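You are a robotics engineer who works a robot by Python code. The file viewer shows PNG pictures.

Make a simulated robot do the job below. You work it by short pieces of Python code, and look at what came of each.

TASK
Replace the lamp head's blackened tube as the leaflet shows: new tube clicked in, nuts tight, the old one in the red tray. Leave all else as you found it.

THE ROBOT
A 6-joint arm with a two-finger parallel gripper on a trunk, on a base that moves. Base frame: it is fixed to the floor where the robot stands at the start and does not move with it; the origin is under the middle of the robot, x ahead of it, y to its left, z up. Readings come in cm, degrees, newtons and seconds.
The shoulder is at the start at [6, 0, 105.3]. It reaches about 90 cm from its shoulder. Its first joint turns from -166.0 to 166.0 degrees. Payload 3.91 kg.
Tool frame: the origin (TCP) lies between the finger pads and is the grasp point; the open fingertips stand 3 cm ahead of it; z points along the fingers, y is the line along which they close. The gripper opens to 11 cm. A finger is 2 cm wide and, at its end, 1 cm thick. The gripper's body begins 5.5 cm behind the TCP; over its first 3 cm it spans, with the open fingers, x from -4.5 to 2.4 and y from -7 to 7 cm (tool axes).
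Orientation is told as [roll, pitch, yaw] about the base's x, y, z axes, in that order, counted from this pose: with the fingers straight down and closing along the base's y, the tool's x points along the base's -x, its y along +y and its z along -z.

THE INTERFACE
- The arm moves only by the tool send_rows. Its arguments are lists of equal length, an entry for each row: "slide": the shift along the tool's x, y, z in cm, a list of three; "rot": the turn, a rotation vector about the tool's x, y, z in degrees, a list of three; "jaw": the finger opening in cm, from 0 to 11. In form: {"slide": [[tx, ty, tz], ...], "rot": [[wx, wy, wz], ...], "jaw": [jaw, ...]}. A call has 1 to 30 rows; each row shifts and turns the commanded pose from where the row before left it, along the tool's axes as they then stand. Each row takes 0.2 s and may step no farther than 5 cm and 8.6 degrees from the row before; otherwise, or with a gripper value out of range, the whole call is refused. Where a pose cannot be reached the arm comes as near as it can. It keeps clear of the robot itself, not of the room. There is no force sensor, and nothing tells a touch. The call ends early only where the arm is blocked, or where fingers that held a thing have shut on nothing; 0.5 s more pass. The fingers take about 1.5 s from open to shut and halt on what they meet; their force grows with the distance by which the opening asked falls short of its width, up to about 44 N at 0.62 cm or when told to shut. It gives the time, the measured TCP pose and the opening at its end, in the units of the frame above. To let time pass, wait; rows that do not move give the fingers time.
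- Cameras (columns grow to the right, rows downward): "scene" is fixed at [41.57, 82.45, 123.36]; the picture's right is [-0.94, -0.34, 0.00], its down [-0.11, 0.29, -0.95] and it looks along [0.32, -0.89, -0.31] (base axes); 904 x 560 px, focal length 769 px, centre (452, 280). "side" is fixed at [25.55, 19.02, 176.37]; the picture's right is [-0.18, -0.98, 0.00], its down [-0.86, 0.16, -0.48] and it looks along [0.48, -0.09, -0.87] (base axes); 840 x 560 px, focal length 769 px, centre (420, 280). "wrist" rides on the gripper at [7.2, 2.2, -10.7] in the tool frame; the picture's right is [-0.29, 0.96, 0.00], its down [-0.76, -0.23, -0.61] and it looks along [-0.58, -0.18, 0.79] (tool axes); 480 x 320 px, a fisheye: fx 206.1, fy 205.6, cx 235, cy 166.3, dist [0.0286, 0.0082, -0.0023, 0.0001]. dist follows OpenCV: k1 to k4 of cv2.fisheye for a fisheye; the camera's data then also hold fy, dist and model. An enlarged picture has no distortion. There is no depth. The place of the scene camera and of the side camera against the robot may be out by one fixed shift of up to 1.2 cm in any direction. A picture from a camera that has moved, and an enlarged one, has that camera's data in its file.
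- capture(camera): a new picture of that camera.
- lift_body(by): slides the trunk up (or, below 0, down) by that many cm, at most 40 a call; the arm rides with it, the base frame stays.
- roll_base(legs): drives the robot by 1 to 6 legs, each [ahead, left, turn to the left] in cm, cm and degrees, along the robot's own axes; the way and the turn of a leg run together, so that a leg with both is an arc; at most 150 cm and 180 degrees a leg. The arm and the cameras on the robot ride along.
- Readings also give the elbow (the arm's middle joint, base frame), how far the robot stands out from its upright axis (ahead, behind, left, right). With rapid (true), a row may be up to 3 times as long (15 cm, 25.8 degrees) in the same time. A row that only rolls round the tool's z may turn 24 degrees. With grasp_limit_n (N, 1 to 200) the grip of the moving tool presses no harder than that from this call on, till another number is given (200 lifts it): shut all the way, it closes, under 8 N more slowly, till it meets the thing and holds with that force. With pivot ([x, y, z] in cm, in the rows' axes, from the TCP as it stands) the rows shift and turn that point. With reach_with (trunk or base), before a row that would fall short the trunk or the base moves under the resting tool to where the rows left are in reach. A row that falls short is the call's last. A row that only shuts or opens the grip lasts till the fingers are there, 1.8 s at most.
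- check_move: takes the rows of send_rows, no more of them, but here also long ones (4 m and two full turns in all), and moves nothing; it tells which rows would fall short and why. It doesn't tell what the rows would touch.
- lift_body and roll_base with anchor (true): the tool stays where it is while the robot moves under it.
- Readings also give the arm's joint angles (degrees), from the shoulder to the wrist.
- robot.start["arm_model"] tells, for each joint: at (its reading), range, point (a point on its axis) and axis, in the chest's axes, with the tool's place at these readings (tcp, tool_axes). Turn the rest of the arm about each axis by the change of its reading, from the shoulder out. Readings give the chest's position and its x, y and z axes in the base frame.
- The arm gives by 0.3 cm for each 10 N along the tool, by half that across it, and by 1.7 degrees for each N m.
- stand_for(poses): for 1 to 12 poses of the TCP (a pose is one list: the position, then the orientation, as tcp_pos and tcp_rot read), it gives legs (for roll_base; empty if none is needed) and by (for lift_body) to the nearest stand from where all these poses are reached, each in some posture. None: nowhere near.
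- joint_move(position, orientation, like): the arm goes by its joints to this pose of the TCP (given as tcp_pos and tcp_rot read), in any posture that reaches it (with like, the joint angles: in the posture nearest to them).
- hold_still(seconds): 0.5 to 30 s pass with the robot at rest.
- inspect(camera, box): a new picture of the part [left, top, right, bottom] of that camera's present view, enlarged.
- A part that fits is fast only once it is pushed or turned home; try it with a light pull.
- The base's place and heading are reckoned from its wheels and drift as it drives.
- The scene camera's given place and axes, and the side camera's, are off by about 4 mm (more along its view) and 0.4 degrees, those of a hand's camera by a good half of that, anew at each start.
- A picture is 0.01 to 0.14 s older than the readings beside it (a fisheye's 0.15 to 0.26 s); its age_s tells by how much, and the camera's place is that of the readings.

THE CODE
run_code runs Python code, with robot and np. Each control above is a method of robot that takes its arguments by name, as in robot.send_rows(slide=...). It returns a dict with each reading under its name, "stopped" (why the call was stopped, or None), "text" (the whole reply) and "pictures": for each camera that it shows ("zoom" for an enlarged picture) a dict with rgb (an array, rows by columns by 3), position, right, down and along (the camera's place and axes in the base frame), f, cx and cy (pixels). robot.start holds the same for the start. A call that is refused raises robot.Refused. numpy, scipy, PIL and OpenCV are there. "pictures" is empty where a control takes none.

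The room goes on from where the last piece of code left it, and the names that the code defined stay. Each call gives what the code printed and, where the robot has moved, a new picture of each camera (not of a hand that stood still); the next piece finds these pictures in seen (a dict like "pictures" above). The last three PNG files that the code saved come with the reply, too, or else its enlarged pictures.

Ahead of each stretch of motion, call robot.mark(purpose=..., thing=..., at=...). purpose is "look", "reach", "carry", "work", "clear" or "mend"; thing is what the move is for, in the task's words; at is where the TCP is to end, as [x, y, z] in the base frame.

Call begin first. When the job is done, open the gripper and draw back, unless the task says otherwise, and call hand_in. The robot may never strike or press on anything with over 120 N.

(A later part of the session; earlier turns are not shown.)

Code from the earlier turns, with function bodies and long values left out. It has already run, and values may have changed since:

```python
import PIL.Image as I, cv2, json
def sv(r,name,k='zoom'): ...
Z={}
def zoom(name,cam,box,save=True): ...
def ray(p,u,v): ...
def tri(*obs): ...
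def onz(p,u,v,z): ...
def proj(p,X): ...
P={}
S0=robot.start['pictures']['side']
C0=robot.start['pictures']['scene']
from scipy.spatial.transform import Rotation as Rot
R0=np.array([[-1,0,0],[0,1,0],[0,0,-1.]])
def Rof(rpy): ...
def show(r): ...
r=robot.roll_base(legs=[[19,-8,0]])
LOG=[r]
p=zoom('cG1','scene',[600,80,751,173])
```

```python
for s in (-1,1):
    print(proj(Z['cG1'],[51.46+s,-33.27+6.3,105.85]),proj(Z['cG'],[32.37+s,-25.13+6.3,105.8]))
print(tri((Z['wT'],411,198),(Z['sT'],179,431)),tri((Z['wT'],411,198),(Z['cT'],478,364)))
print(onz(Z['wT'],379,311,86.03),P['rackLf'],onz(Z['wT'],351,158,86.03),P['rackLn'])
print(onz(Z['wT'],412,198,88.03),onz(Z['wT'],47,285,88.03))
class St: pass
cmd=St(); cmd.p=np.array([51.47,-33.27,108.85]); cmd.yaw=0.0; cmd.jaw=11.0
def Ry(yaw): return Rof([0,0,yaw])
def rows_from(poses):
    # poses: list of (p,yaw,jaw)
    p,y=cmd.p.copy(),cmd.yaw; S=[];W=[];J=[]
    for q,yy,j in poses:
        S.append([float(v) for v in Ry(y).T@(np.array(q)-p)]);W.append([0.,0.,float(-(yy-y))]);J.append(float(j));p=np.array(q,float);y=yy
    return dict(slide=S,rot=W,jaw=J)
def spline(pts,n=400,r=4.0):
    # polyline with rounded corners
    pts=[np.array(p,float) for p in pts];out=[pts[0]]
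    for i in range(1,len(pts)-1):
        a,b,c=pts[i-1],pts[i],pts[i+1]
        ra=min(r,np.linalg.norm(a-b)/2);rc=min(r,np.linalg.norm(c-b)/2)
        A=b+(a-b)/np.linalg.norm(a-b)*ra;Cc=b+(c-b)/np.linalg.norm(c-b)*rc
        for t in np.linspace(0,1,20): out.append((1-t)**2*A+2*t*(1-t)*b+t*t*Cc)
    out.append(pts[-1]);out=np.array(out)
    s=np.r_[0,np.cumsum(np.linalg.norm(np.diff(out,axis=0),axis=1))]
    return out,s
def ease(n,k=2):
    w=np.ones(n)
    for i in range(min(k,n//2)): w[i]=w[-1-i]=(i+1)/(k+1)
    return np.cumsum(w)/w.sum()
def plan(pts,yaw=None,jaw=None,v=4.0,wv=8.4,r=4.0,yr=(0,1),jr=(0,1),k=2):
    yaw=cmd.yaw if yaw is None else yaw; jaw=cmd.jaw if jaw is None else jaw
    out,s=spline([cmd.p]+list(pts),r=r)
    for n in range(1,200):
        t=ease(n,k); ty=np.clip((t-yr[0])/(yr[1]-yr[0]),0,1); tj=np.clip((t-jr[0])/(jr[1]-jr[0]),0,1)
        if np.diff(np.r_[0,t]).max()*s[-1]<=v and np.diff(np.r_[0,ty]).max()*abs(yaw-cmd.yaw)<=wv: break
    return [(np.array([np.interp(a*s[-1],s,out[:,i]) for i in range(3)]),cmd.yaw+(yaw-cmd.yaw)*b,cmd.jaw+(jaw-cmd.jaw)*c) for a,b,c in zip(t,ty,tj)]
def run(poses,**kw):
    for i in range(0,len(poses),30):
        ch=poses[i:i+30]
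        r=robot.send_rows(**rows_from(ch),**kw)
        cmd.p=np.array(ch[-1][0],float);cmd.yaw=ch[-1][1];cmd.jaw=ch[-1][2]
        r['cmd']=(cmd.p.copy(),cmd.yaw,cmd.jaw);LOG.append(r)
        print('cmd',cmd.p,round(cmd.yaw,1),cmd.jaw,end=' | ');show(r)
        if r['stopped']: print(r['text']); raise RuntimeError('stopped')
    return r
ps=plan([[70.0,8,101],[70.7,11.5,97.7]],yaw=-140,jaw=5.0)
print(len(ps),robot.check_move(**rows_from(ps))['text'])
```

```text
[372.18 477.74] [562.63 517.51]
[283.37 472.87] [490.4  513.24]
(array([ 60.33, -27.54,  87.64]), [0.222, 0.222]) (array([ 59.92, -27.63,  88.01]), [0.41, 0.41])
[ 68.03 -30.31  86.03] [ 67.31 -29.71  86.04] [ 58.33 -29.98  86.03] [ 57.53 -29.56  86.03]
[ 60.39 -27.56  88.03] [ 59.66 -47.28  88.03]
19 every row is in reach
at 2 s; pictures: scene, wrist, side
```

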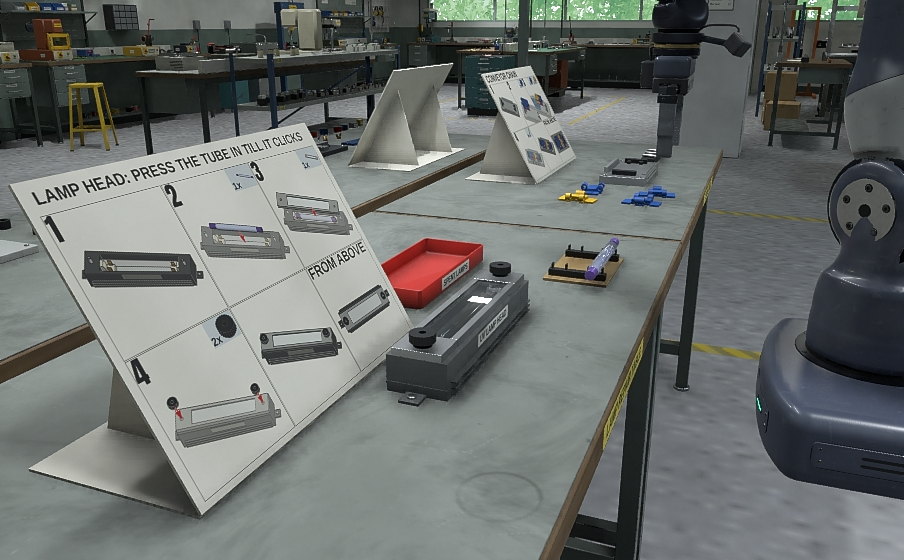

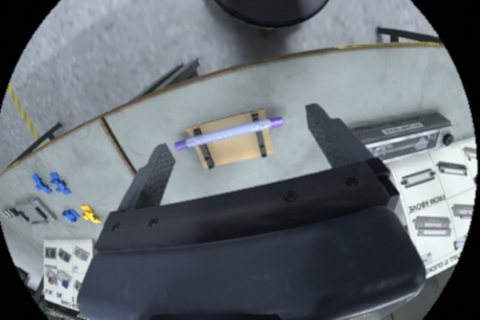

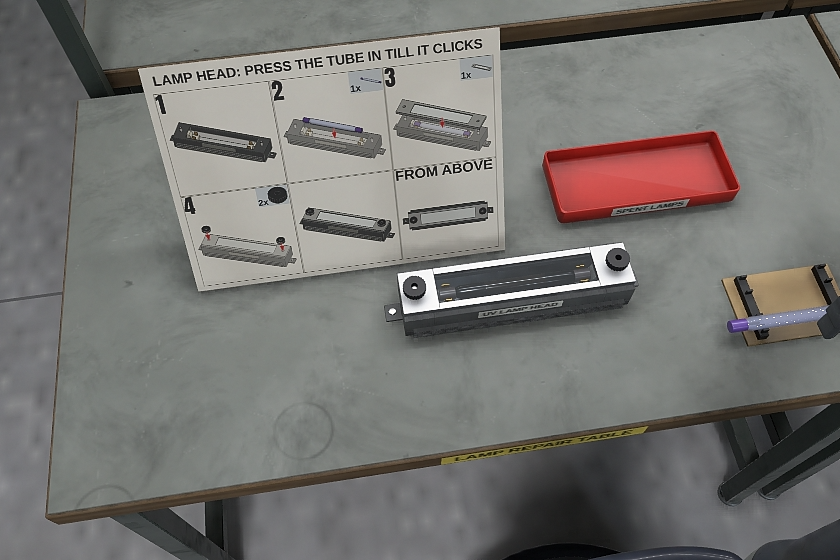

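```python
robot.mark(purpose='reach',thing='left nut',at=[71.6,11.1,97.0])
r=run(plan([[70.9,7.6,100.5],[71.6,11.1,97.0]],yaw=-140,jaw=5.0))
print(r['text'])
def wproj(p,X):
    d=np.array(X,float)-p['position']; c=np.array([d@p['right'],d@p['down'],d@p['along']])
    rr=np.hypot(c[0],c[1]);th=np.arctan2(rr,c[2]);k=p['dist'];td=th*(1+k[0]*th**2+k[1]*th**4+k[2]*th**6+k[3]*th**8)
    return np.array([p['cx']+p['f']*td*c[0]/rr,p['cy']+p['fy']*td*c[1]/rr])
zoom('w1','wrist',[175,60,295,180]);zoom('s1','side',[345,225,485,318]);zoom('c1','scene',[345,270,496,363])
```

```text
cmd [71.6 11.1 97. ] -140.0 5.0 | t 6.8 pos [71.85, 10.88, 97.15] rot [0.2, -0.1, -140.3] w 5.04 J [-22.5, 40.4, 0.0, 75.4, -0.2, 64.1, 162.7] stopped None
time_s: 6.8
tcp_pos: [71.85, 10.88, 97.15]
tcp_rot: [0.2, -0.1, -140.3]
width: 5.04
joint angles: [-22.5, 40.4, 0.0, 75.4, -0.2, 64.1, 162.7]
elbow: [44.89, -0.28, 134.97]
joints allow a turn about the tool's z of: [10.0, -330.0]
trunk travel left (down, up): [-49.3, 9.7]
robot x, y, heading: [19.1, -8.4, -0.1]
stands out: [62.0, 29.6, 29.6, 29.6]
chest position: [19.32, -8.06, 105.23]
chest axes: [[1.0, -0.0031, -0.0008], [0.0031, 1.0, -0.0009], [0.0008, 0.0009, 1.0]]
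at 7 s; pictures: scene, wrist, side, w1.png, s1.png, c1.png
```

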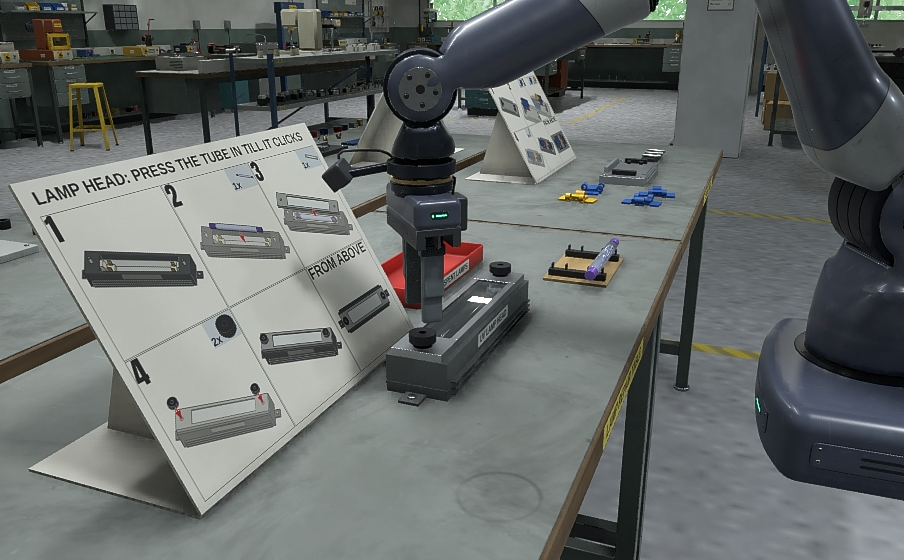

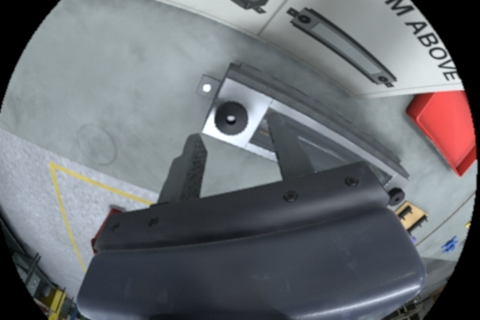

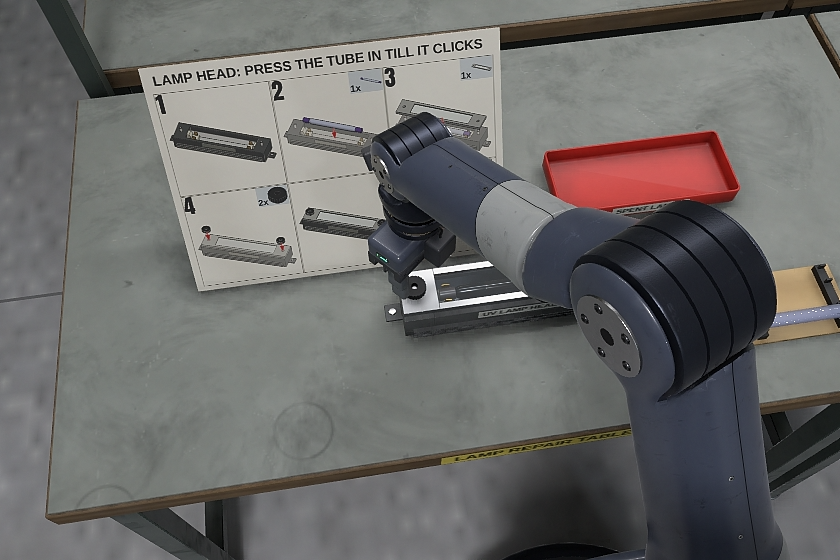

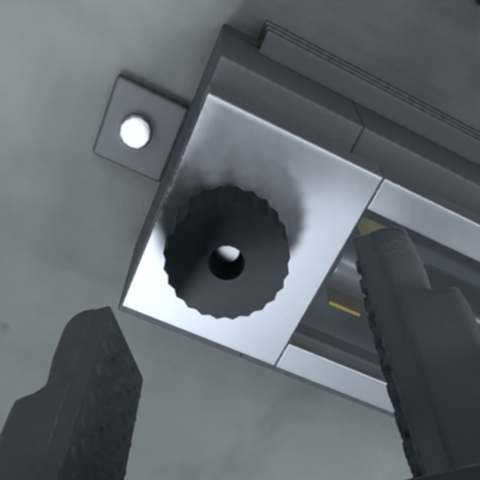

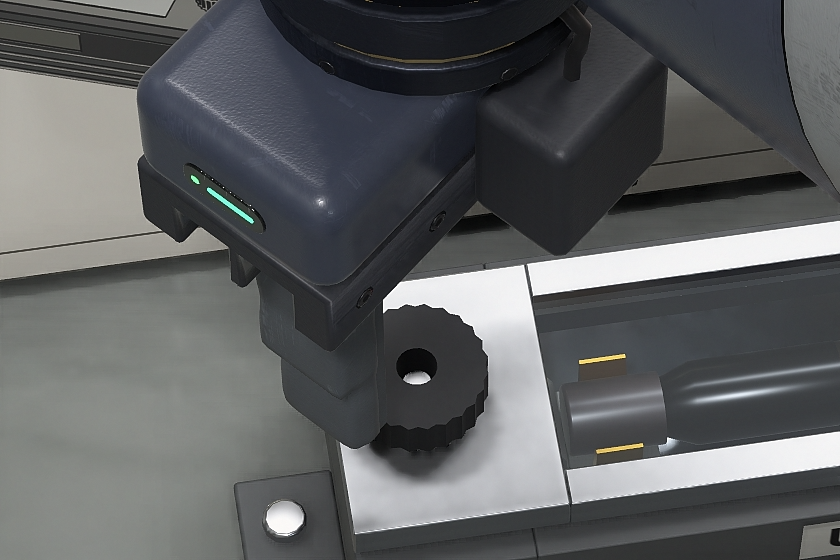

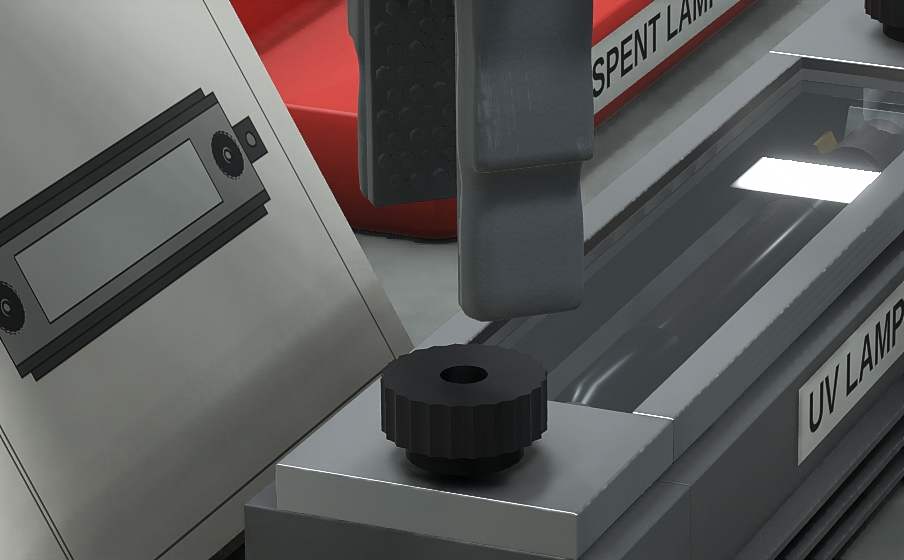

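```python
from scipy.optimize import least_squares
np.set_printoptions(precision=3,suppress=True)
def camR(p): return np.array([p['right'],p['down'],p['along']]).T
w0=robot.start['pictures']['wrist']
Rtc=R0.T@camR(w0); u,s_,vt=np.linalg.svd(Rtc);Rtc=u@vt; ttc=np.array([7.2,2.2,-10.7]); print(Rtc.T)
def toolpose(p):
    R=camR(p)@Rtc.T; return np.array(p['position'])-R@ttc,R
def rpy(R): return Rot.from_matrix(R@R0.T).as_euler('xyz',degrees=True)
AM=robot.start['arm_model']
def fk(r):
    T=np.eye(4)
    for q,q0,pt,ax in zip(r['joint angles'],AM['at'],AM['point'],AM['axis']):
        if np.linalg.norm(ax)<.5: continue
        R=Rot.from_rotvec(np.radians(q-q0)*np.array(ax)).as_matrix();M=np.eye(4);M[:3,:3]=R;M[:3,3]=np.array(pt)-R@pt;T=T@M
    Rc=np.array(r['chest axes']).T
    return Rc@(T[:3,:3]@AM['tcp']+T[:3,3])+r['chest position'], Rc@T[:3,:3]@np.array(AM['tool_axes']).T
for q in [robot.start]+LOG:
    t,R=toolpose(q['pictures']['wrist']);f,Rf=fk(q);print(q['tcp_pos'],q['tcp_rot'],'cam',t,rpy(R),'fk',f,rpy(Rf))
def pnp(p,obs):
    X=np.array([o[0] for o in obs]);U=np.array([o[1] for o in obs],float);c=X.mean(0)
    def f(x): return (proj(p,(X-c)@Rot.from_rotvec([0,0,x[3]]).as_matrix().T+c+x[:3])-U).ravel()
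    s=least_squares(f,np.zeros(4));return s.x[:3],np.degrees(s.x[3]),s.fun
seamLf=onz(Z['sL'],344.5,85,90.62)
print(pnp(Z['w1'],[(P['nutL'],(226.5,263)),(P['covLn'],(120,306)),(P['covLf'],(209,94)),(P['seamLn'],(276,366)),(seamLf,(383,178)),(P['rivet'],(134,131.5))]))
t,R=toolpose(Z['w1'])
for sy in (1,-1):
  for sx in (1,-1):
    for th in (0,1.0):
      X=t+R@np.array([sx*1.0,sy*(2.52+th),3.0]);print(sy,sx,th,proj(Z['w1'],X),proj(Z['s1'],X-[1.0,-.4,-.2]),proj(Z['c1'],X-[1.0,-.4,-.2]))
```

```text
[[-0.289  0.957  0.   ]
 [-0.762 -0.23  -0.606]
 [-0.58  -0.175  0.796]]
[32.37, -25.13, 108.68] [0.0, 0.0, 0.1] cam [ 32.35  -25.21  108.709] [-0.  0.  0.] fk [ 32.468 -25.06  108.981] [ 0.001 -0.001  0.007]
Traceback (most recent call last):
  File "code12", line 18, in <module>
    t,R=toolpose(q['pictures']['wrist']);f,Rf=fk(q);print(q['tcp_pos'],q['tcp_rot'],'cam',t,rpy(R),'fk',f,rpy(Rf))
                 ~~~~~~~~~~~~~^^^^^^^^^
KeyError: 'wrist'
at 7 s; pictures: none, as the robot has not moved
```

```python
LOG[0]['pictures']['wrist']=Z['wT']
for q in LOG:
    t,R=toolpose(q['pictures']['wrist']);f,Rf=fk(q);print(q['tcp_pos'],q['tcp_rot'],'cam',t,rpy(R),'fk',f,rpy(Rf))
def pnp(p,obs):
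    X=np.array([o[0] for o in obs]);U=np.array([o[1] for o in obs],float);c=X[0]
    def f(x): return (proj(p,(X-c)@Rot.from_rotvec([0,0,x[3]]).as_matrix().T+c+x[:3])-U).ravel()
    s=least_squares(f,np.zeros(4));return s.x[:3],np.degrees(s.x[3]),s.fun
seamLf=onz(Z['sL'],344.5,85,90.62)
print(pnp(Z['w1'],[(P['nutL'],(226.5,263)),(P['covLn'],(120,306)),(P['covLf'],(209,94)),(P['seamLn'],(276,366)),(seamLf,(383,178)),(P['rivet'],(134,131.5))]))
t,R=toolpose(Z['w1'])
for sy in (1,-1):
  for sx in (1,-1):
    for th in (0,1.0):
      X=t+R@np.array([sx*1.0,sy*(2.52+th),3.0]);print(sy,sx,th,proj(Z['w1'],X),proj(Z['s1'],X-[1.0,-.4,-.2]),proj(Z['c1'],X-[1.0,-.4,-.2]))
```

```text
[51.51, -33.29, 108.9] [0.0, 0.0, -0.3] cam [ 51.486 -33.321 108.766] [-0.076 -0.179 -0.212] fk [ 51.471 -33.42  108.765] [ 0.007  0.005 -0.17 ]
Traceback (most recent call last):
  File "code13", line 3, in <module>
    t,R=toolpose(q['pictures']['wrist']);f,Rf=fk(q);print(q['tcp_pos'],q['tcp_rot'],'cam',t,rpy(R),'fk',f,rpy(Rf))
                 ~~~~~~~~~~~~~^^^^^^^^^
KeyError: 'wrist'
at 7 s; pictures: none, as the robot has not moved
```

```python
LOG[1]['pictures']['wrist']=Z['w1']
for q in LOG:
    t,R=toolpose(q['pictures']['wrist']);f,Rf=fk(q);print(q['tcp_pos'],q['tcp_rot'],'cam',t,rpy(R),'fk',f,rpy(Rf))
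def pnp(p,obs):
    X=np.array([o[0] for o in obs]);U=np.array([o[1] for o in obs],float);c=X[0]
    def f(x): return (proj(p,(X-c)@Rot.from_rotvec([0,0,x[3]]).as_matrix().T+c+x[:3])-U).ravel()
    s=least_squares(f,np.zeros(4));return s.x[:3],np.degrees(s.x[3]),s.fun
seamLf=onz(Z['sL'],344.5,85,90.62)
print(pnp(Z['w1'],[(P['nutL'],(226.5,263)),(P['covLn'],(120,306)),(P['covLf'],(209,94)),(P['seamLn'],(276,366)),(seamLf,(383,178)),(P['rivet'],(134,131.5))]))
t,R=toolpose(Z['w1'])
for sy in (1,-1):
  for sx in (1,-1):
    for th in (0,1.0):
      X=t+R@np.array([sx*1.0,sy*(2.52+th),3.0]);print(sy,sx,th,proj(Z['w1'],X),proj(Z['s1'],X-[1.0,-.4,-.2]),proj(Z['c1'],X-[1.0,-.4,-.2]))
```

```text
[51.51, -33.29, 108.9] [0.0, 0.0, -0.3] cam [ 51.486 -33.321 108.766] [-0.076 -0.179 -0.212] fk [ 51.471 -33.42  108.765] [ 0.007  0.005 -0.17 ]
[71.85, 10.88, 97.15] [0.2, -0.1, -140.3] cam [71.725 10.834 97.047] [   0.143   -0.181 -140.325] fk [71.836 10.965 97.041] [   0.218   -0.018 -140.284]
(array([ 1.054, -0.324, -0.348]), np.float64(-0.3094056937078668), array([-0.611,  0.41 ,  1.801, -0.304, -0.633, -0.795, -1.481,  1.297,
        0.107, -0.512,  1.012,  0.148]))
1 1 0 [346.631 241.707] [470.382 206.216] [372.262 218.553]
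1 1 1.0 [397.276 227.595] [501.316 174.293] [356.787 200.76 ]
1 -1 0 [365.913 327.298] [545.239 260.067] [476.62 205.53]
1 -1 1.0 [412.968 315.219] [576.087 227.724] [460.172 188.006]
-1 1 0 [108.995 307.922] [310.753 370.944] [455.542 314.304]
-1 1 1.0 [ 65.062 320.163] [278.323 404.411] [473.198 334.604]
-1 -1 0 [143.97  384.271] [386.03  426.989] [565.091 299.787]
-1 -1 1.0 [102.729 394.858] [353.68  460.907] [583.838 319.761]
at 7 s; pictures: none, as the robot has not moved
```

```python
cmd.p=np.array([71.75,10.85,97.05]);cmd.yaw=-140.3
OFF=np.array([1.03,-0.3,-0.39])
NL=np.array([71.75,11.2,93.6])
def grip(j,**kw): return run([(cmd.p.copy(),cmd.yaw,j)],**kw)
def wz(name,box=[175,75,295,195]):
    p=zoom(name,'wrist',box);t,R=toolpose(p);f,Rf=fk(LOG[-1]);print('cam',t,rpy(R),'fk',f,rpy(Rf));return p
def fz(name,cam,X,mag=6):
    p0=robot.start['pictures'][cam];u,v=proj(p0,np.array(X)-OFF);h,w=p0['rgb'].shape[:2]
    a=w/mag/2;b=h/mag/2;u=min(max(u,a),w-a);v=min(max(v,b),h-b)
    return zoom(name,cam,[int(round(u-a)),int(round(v-b)),int(round(u+a)),int(round(v+b))])
robot.mark(purpose='reach',thing='left nut',at=NL.tolist())
run(plan([NL+[0,0,1.5],NL],jaw=4.2,v=1.5,r=1)+[(NL,cmd.yaw,0.0)])
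wz('w2');fz('s2','side',NL-[0,0,1.5]);fz('c2','scene',NL-[0,0,1.5]);
```

```text
cmd [71.75 11.2  93.6 ] -140.3 0.0 | t 8.7 pos [71.74, 11.31, 93.52] rot [-0.2, -0.3, -140.4] w 2.81 J [-22.7, 43.7, 0.0, 76.7, 0.3, 59.9, 162.6] stopped None
cam [71.746 11.311 93.423] [  -0.273   -0.337 -140.45 ] fk [71.738 11.301 93.498] [  -0.316   -0.272 -140.216]
at 9 s; pictures: scene, wrist, side, w2.png, s2.png, c2.png
```

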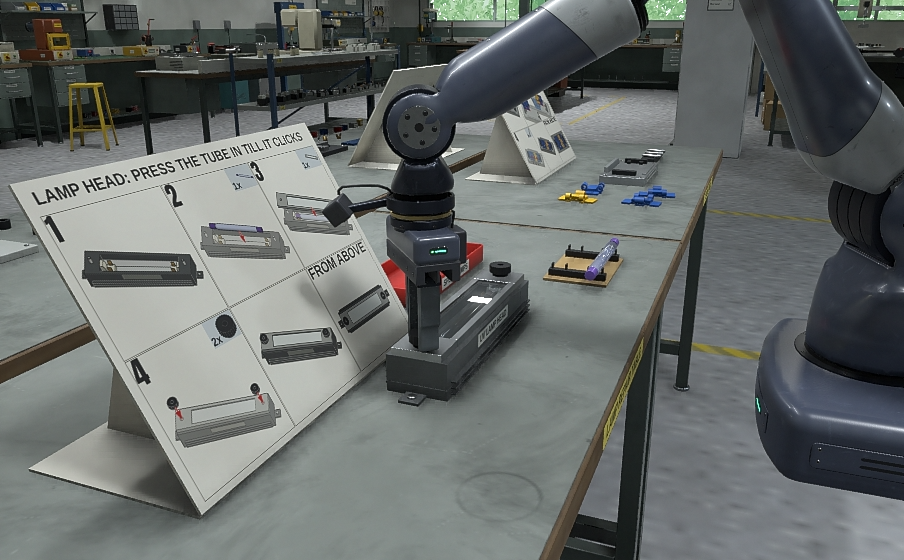

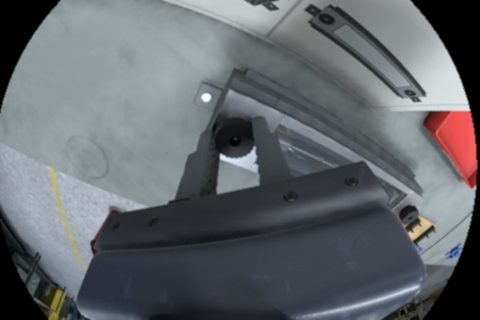

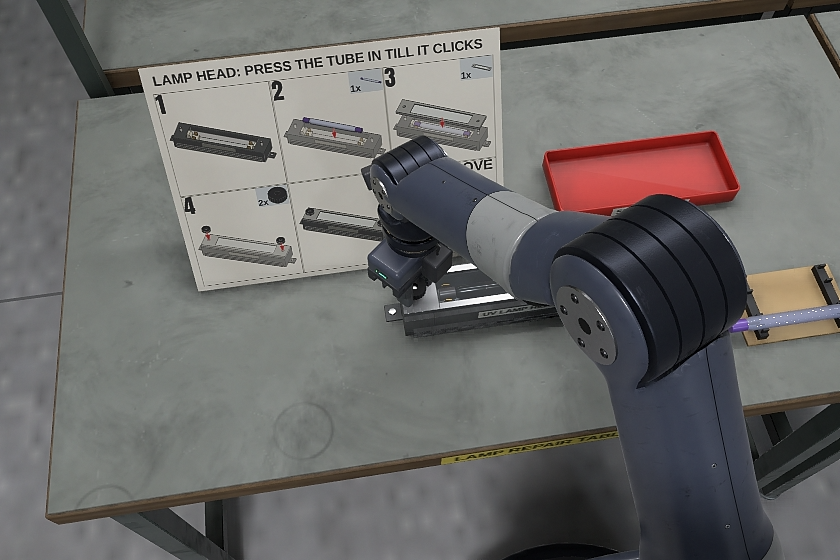

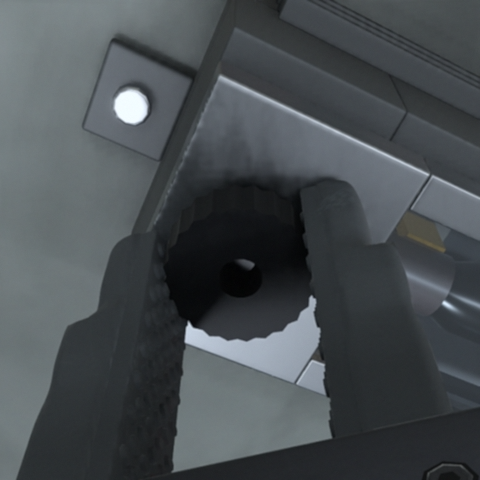

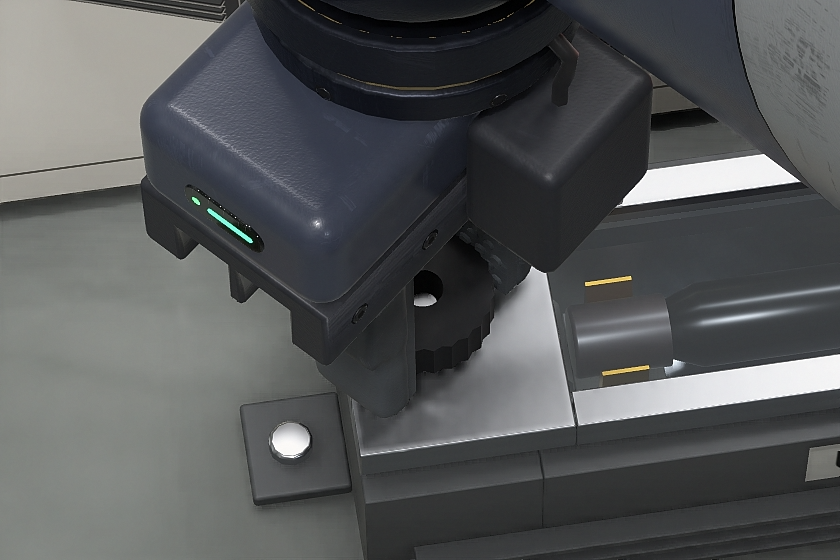

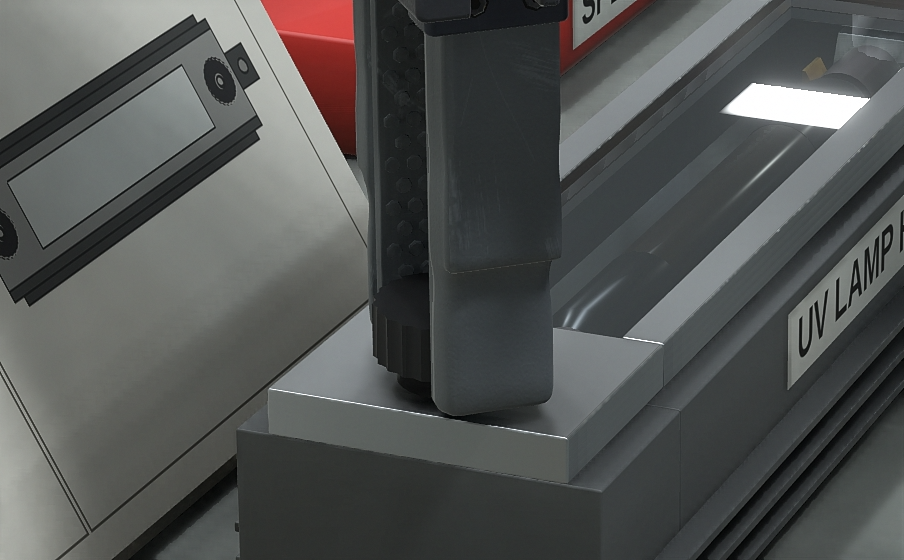

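```python
def tray_(p,u,v):
    o,d=ray(p,u,v);t,R=toolpose(p);return R.T@(o-t),R.T@d
def intool(p,u,v,z):
    o,d=tray_(p,u,v);return o+d*(z-o[2])/d[2]
res=pnp(Z['w2'],[(P['nutL'],(241,278.5)),(P['covLf'],(220,75)),(P['seamLn'],(295,385)),(seamLf,(431.5,175)),(P['rivet'],(130,105))]);print(res)
t,R=toolpose(Z['w2']);print(P['nutL']+res[0],R.T@(P['nutL']+res[0]-t))
for z in (1.6,1.7,1.8,1.9): print(intool(Z['w2'],241,278.5,z))
print(intool(Z['w2'],155,232,3),intool(Z['w2'],301,187,3))
```

```text
(array([ 1.157, -0.146, -0.539]), np.float64(-0.5669373129422692), array([-1.017,  0.519,  0.29 , -0.414, -0.512,  0.774, -0.193, -1.061,
        1.68 ,  0.436]))
[71.873 11.339 91.58 ] [0.127 0.068 1.842]
[0.267 0.131 1.6  ]
[0.211 0.114 1.7  ]
[0.155 0.097 1.8  ]
[0.098 0.08  1.9  ]
[ 1.007 -1.449  3.   ] [1.093 1.591 3.   ]
at 9 s; pictures: none, as the robot has not moved
```

```python
def turn(dyaw,d0=(0,0,0),d1=(0,0,0),step=22,jaw=None):
    # ease in / out rows carry the small slides, the middle rows only roll
    j=cmd.jaw if jaw is None else jaw
    sg=np.sign(dyaw);a=abs(dyaw);p=cmd.p.copy();y=cmd.yaw;out=[]
    if a<=25:
        n=int(np.ceil(a/7))
        return [(p+(np.array(d0)+np.array(d1))*(i+1)/n,y+dyaw*(i+1)/n,j) for i in range(n)]
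    for s in (4,8): p=p+np.array(d0)/2;y+=sg*s;out.append((p,y,j))
    m=a-24;n=int(np.ceil(m/step))
    for i in range(n): y+=sg*m/n;out.append((p,y,j))
    for s in (8,4): p=p+np.array(d1)/2;y+=sg*s;out.append((p,y,j))
    return out
robot.mark(purpose='work',thing='left nut',at=[71.8,11.3,93.75])
run(turn(325,d0=(0.04,0.08,0.05),d1=(0,0,0.1)))
wz('w3');fz('s3','side',NL-[0,0,1.5]);fz('c3','scene',NL-[0,0,1.5]);
```

```text
cmd [71.79 11.28 93.75] 184.7 0.0 | t 12.6 pos [71.56, 11.39, 93.69] rot [0.0, -0.1, -175.2] w 2.81 J [-22.8, 43.5, 0.0, 76.8, 0.1, 59.7, -162.2] stopped None
cam [71.57  11.306 93.59 ] [  -0.036   -0.235 -175.296] fk [71.751 11.326 93.638] [  -0.033   -0.054 -175.222]
at 13 s; pictures: scene, wrist, side, w3.png, s3.png, c3.png
```

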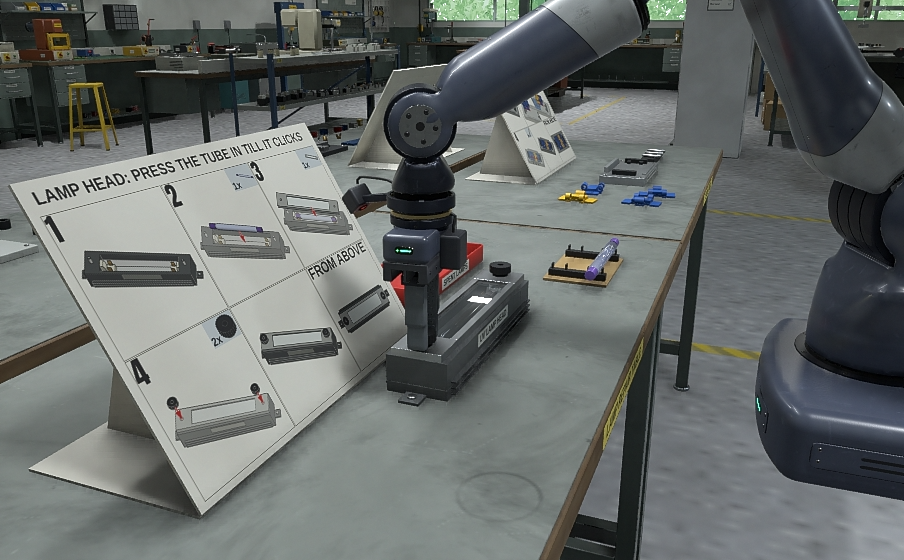

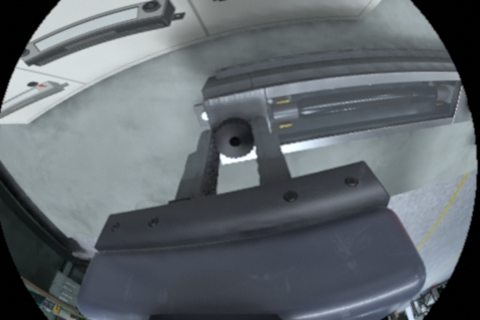

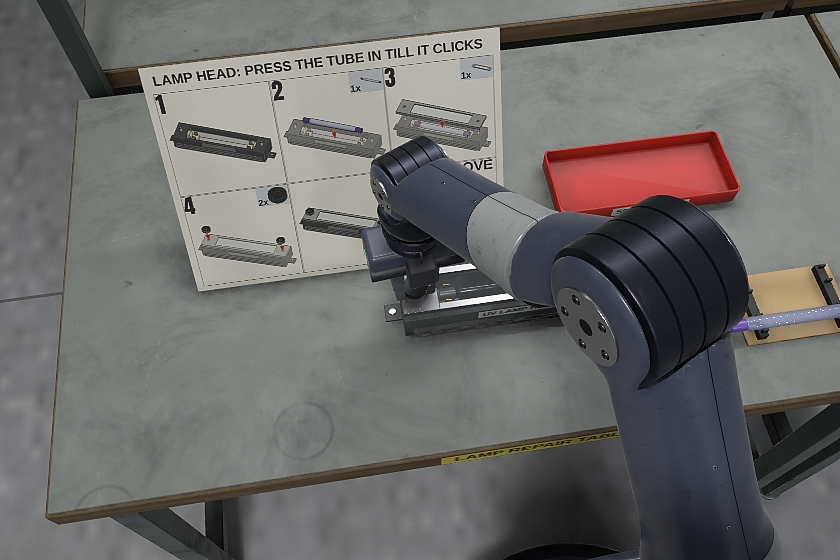

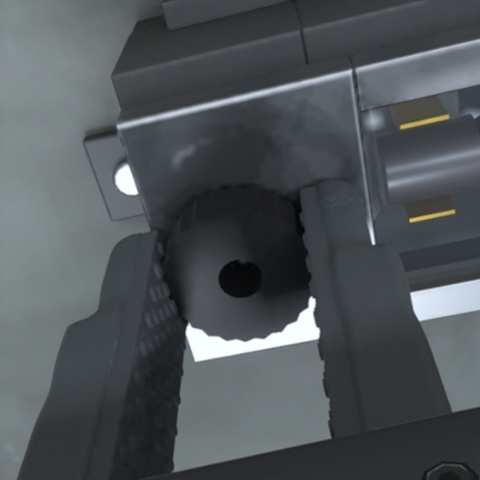

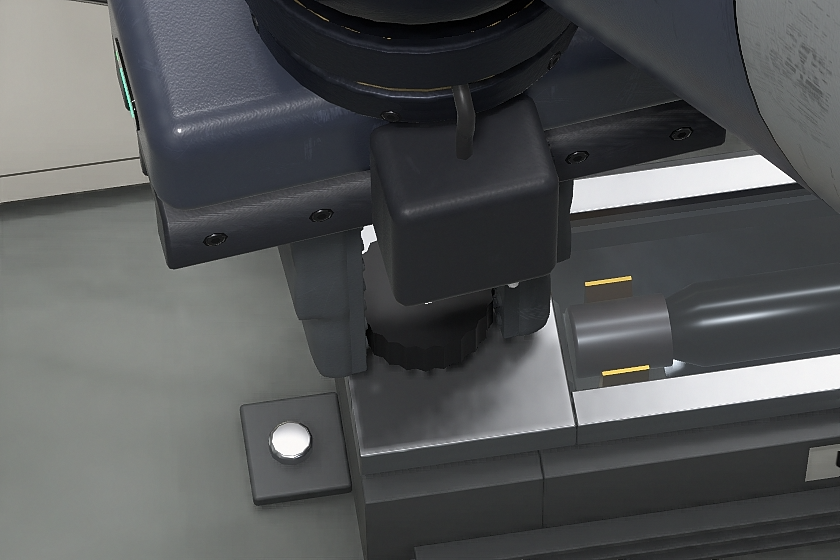

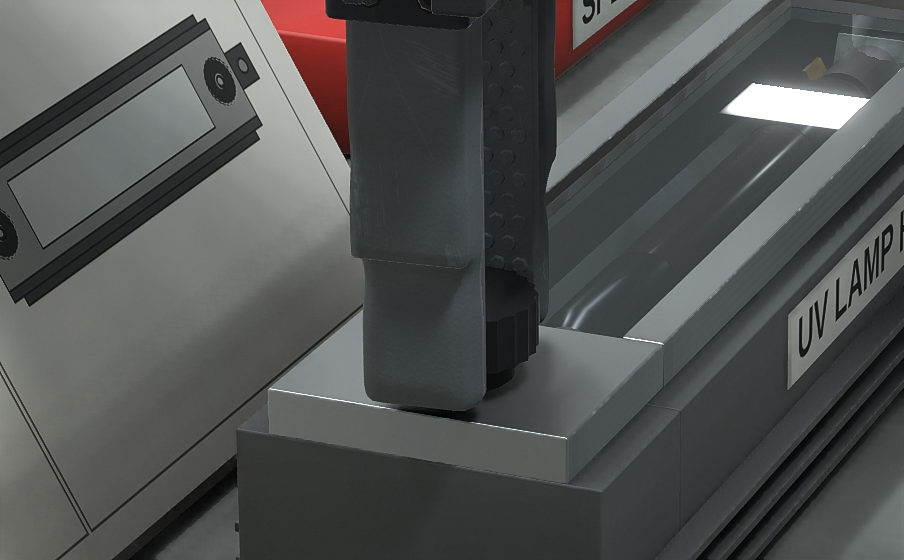

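```python
def crop(names,box,out,g=0.55,s=3):
    ims=[]
    for n in names:
        a=Z[n]['rgb'][box[1]:box[3],box[0]:box[2]].astype(float)/255
        a=(a**g*255).astype(np.uint8);ims.append(cv2.resize(a,None,fx=s,fy=s,interpolation=cv2.INTER_CUBIC))
    I.fromarray(np.hstack(ims)).save(out)
run([(cmd.p+[0,0,0.3],cmd.yaw,0.0)])
wz('w4');fz('c4','scene',NL-[0,0,1.5]);crop(['c2','c3','c4'],[360,250,560,430],'k.png',s=2.5)
```

```text
cmd [71.79 11.28 94.05] 184.7 0.0 | t 13.0 pos [71.56, 11.39, 93.69] rot [0.0, -0.2, -175.1] w 2.81 J [-22.8, 43.4, 0.0, 76.8, 0.1, 59.8, -162.4] stopped None
cam [71.605 11.282 93.554] [   0.03    -0.355 -175.148] fk [71.78  11.333 93.691] [  -0.024   -0.078 -175.016]
at 13 s; pictures: scene, wrist, side, w4.png, c4.png, k.png
```

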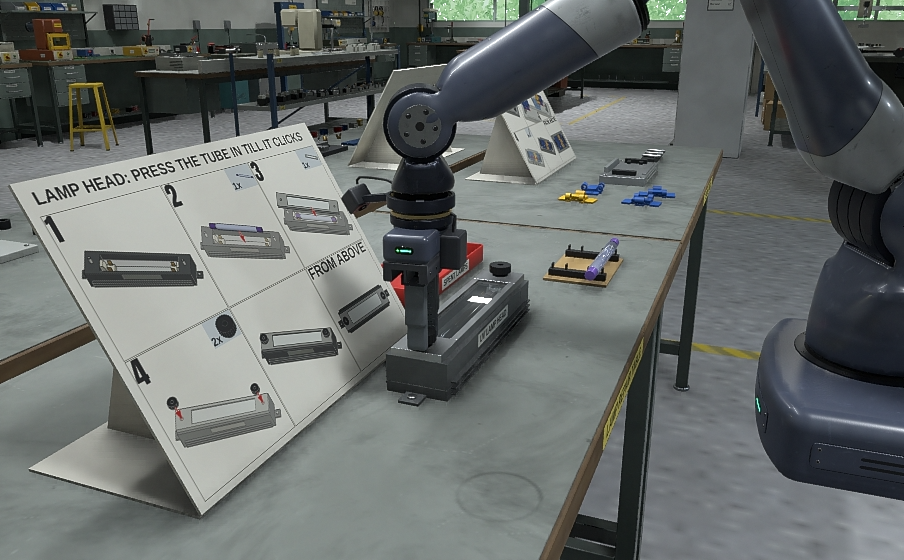

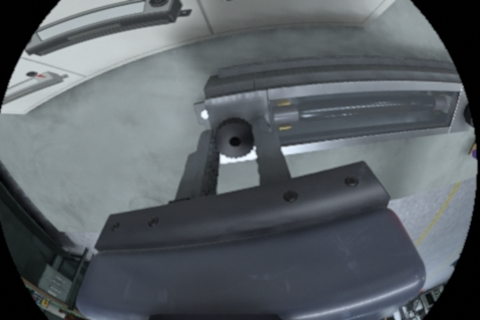

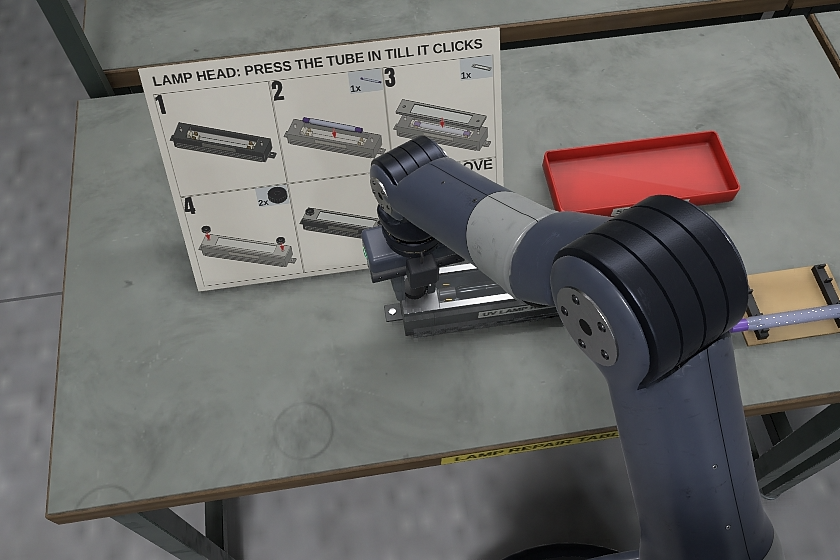

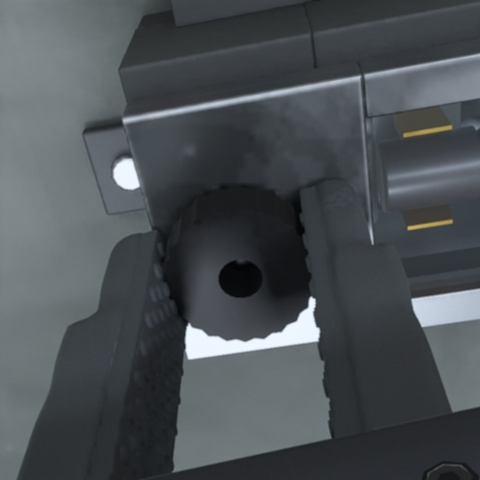

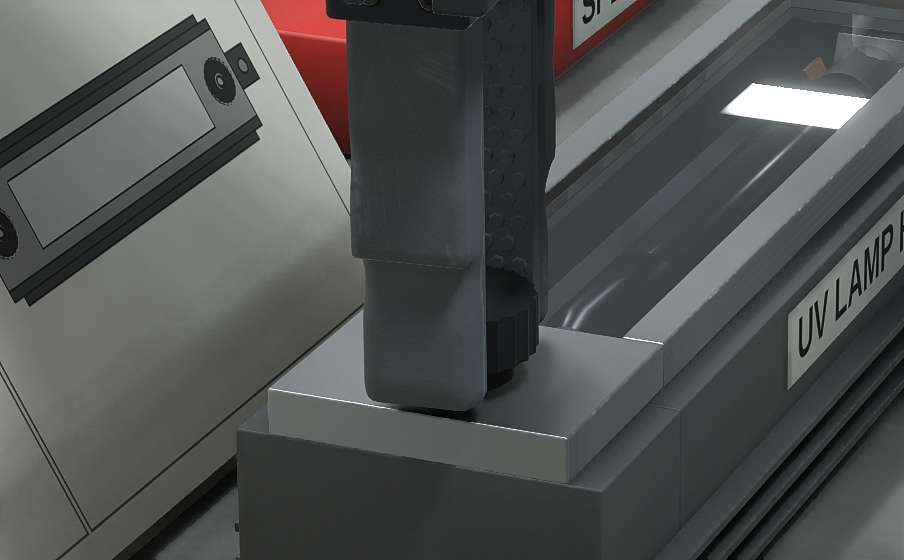

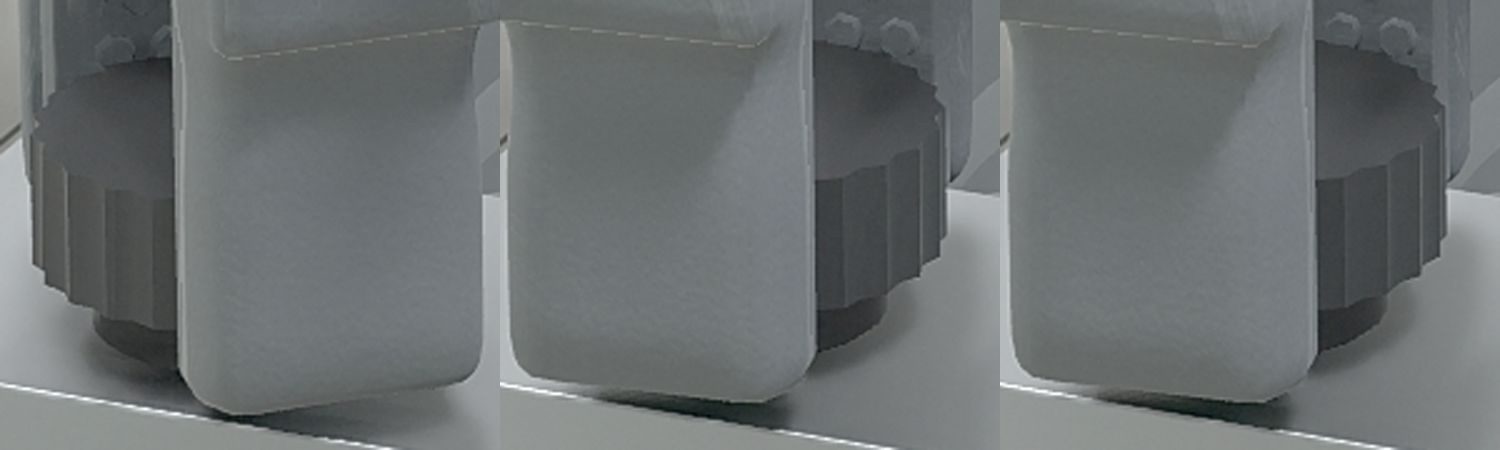

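```python
import time
def seq(*fs):
    # chain pose lists, each planned from the end of the one before
    keep=(cmd.p.copy(),cmd.yaw,cmd.jaw);out=[]
    for f in fs:
        ps=f();out+=ps;cmd.p,cmd.yaw,cmd.jaw=np.array(ps[-1][0],float),ps[-1][1],ps[-1][2]
    cmd.p,cmd.yaw,cmd.jaw=keep;return out
G=lambda j:(lambda:[(cmd.p.copy(),cmd.yaw,j)])
robot.mark(purpose='work',thing='left nut',at=[71.8,11.3,94.2])
run(seq(G(3.9),lambda:turn(-325,d0=(0,0,-0.3),step=23.5),G(0.0)))
run(turn(325,d0=(0,0,0.15),d1=(0,0,0.3)))
time.sleep(0.5)
wz('w5');fz('c5','scene',NL-[0,0,1.5]);crop(['c2','c4','c5'],[360,250,560,430],'k.png',s=2.5)
```

```text
cmd [71.79 11.28 93.75] -140.3 0.0 | t 17.7 pos [71.73, 11.41, 93.68] rot [0.2, 0.1, -140.5] w 2.81 J [-22.9, 43.4, 0.0, 76.7, -0.1, 59.7, 163.2] stopped None
cmd [71.79 11.28 94.2 ] 184.7 0.0 | t 21.7 pos [71.84, 11.26, 93.82] rot [0.1, -0.1, -175.3] w 2.81 J [-22.8, 43.3, 0.0, 76.6, -0.1, 60.1, -162.1] stopped None
cam [71.699 11.373 93.732] [   0.054   -0.193 -175.328] fk [71.88  11.283 93.863] [   0.128   -0.041 -175.221]
at 22 s; pictures: scene, wrist, side, w5.png, c5.png, k.png
```

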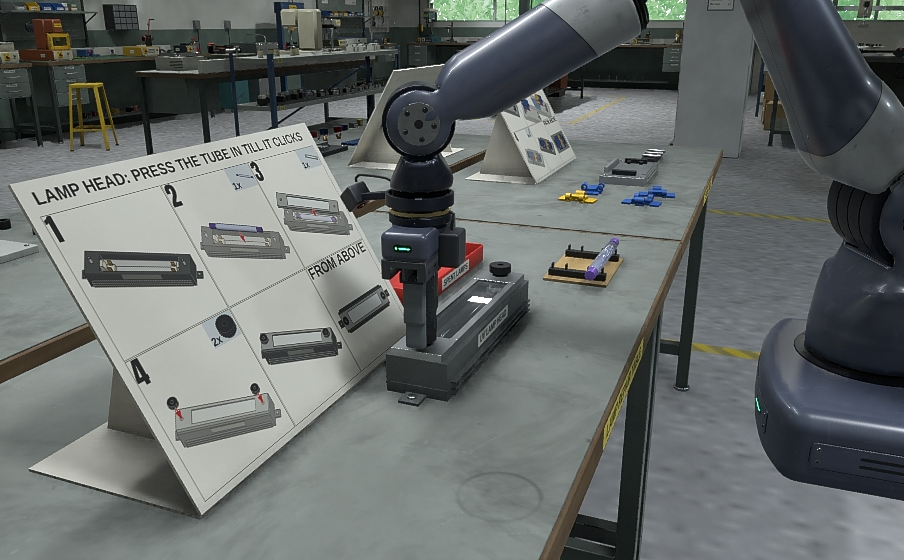

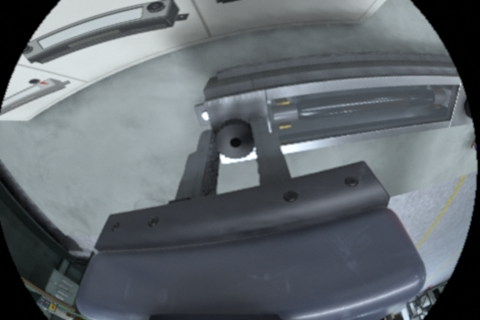

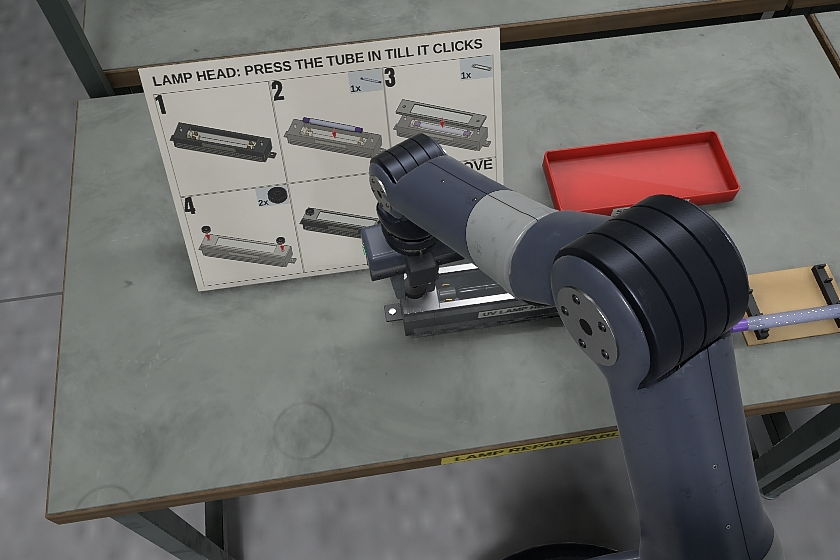

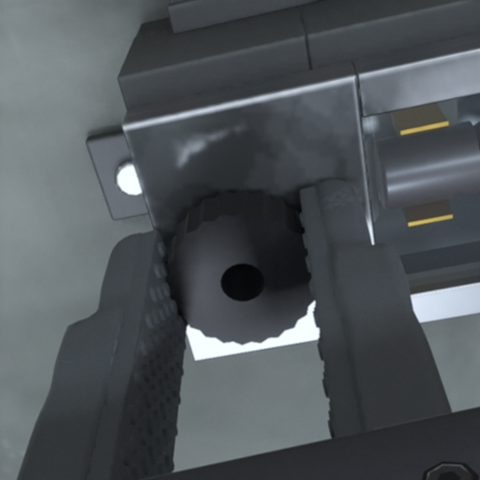

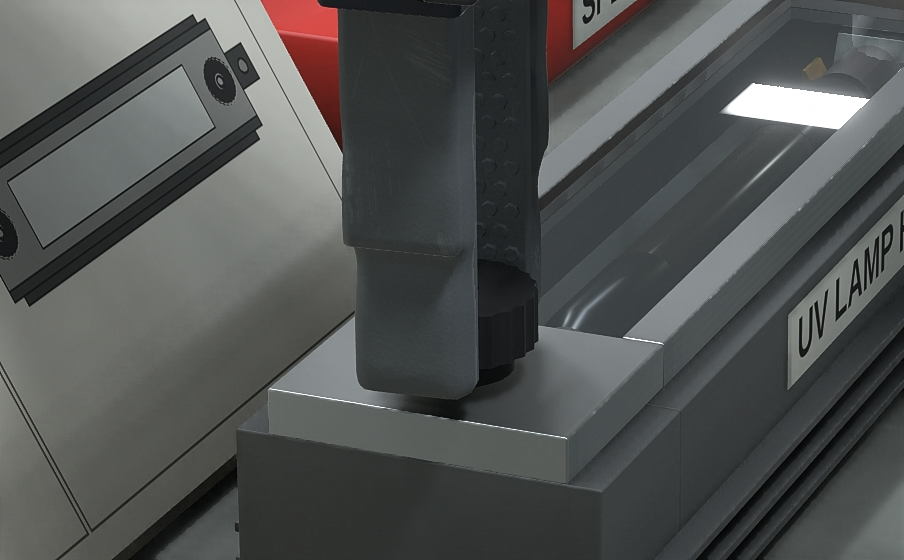

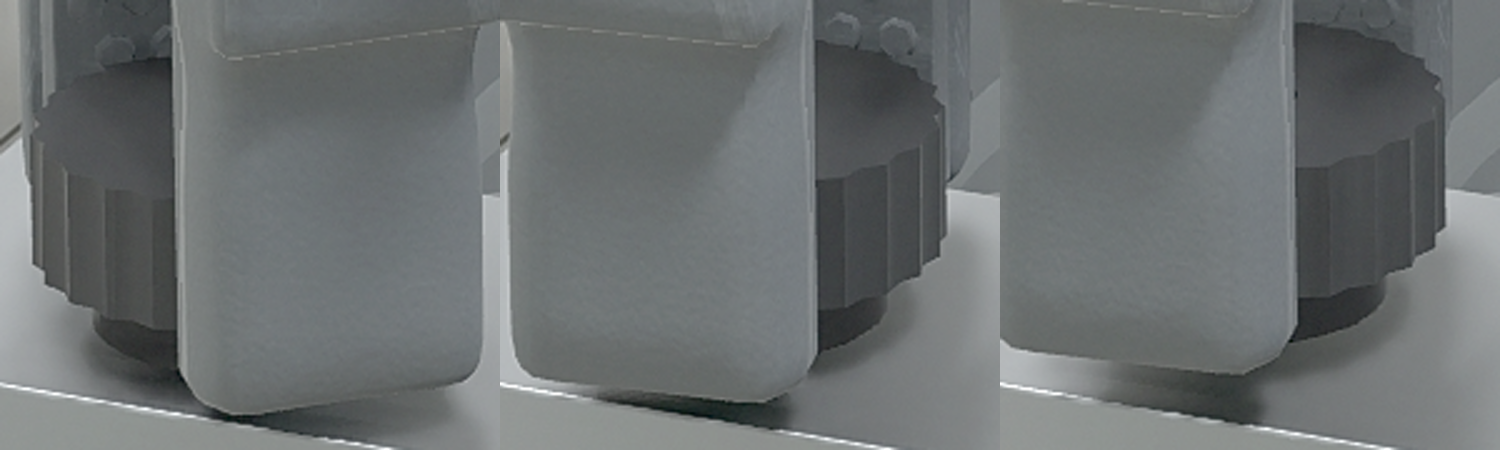

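```python
def stroke_out(g,back=-325,fwd=325,pull=0.3):
    run(seq(G(3.9),lambda:turn(back,d0=np.array(g)-cmd.p,step=23.5),G(0.0)))
    run(turn(fwd,d0=(0,0,0.12),d1=(0,0,pull),step=23.5))
    time.sleep(0.5)
stroke_out([71.74,11.23,93.83])
wz('w6');fz('c6','scene',NL-[0,0,1.5]);crop(['c4','c5','c6'],[360,220,560,430],'k.png',s=2.5)
```

```text
cmd [71.74 11.23 93.83] -140.3 0.0 | t 26.4 pos [71.71, 11.15, 93.74] rot [0.3, 0.0, -140.3] w 2.84 J [-22.9, 43.3, 0.0, 76.9, -0.2, 59.6, 163.1] stopped None
cmd [71.74 11.23 94.25] 184.7 0.0 | t 30.2 pos [71.69, 11.36, 93.88] rot [0.3, -0.1, -175.2] w 2.84 J [-22.9, 43.2, 0.0, 76.7, -0.1, 60.1, -162.1] stopped None
cam [71.681 11.313 93.89 ] [   0.147   -0.288 -175.244] fk [71.802 11.339 93.901] [   0.134   -0.042 -175.127]
at 30 s; pictures: scene, wrist, side, w6.png, c6.png, k.png
```

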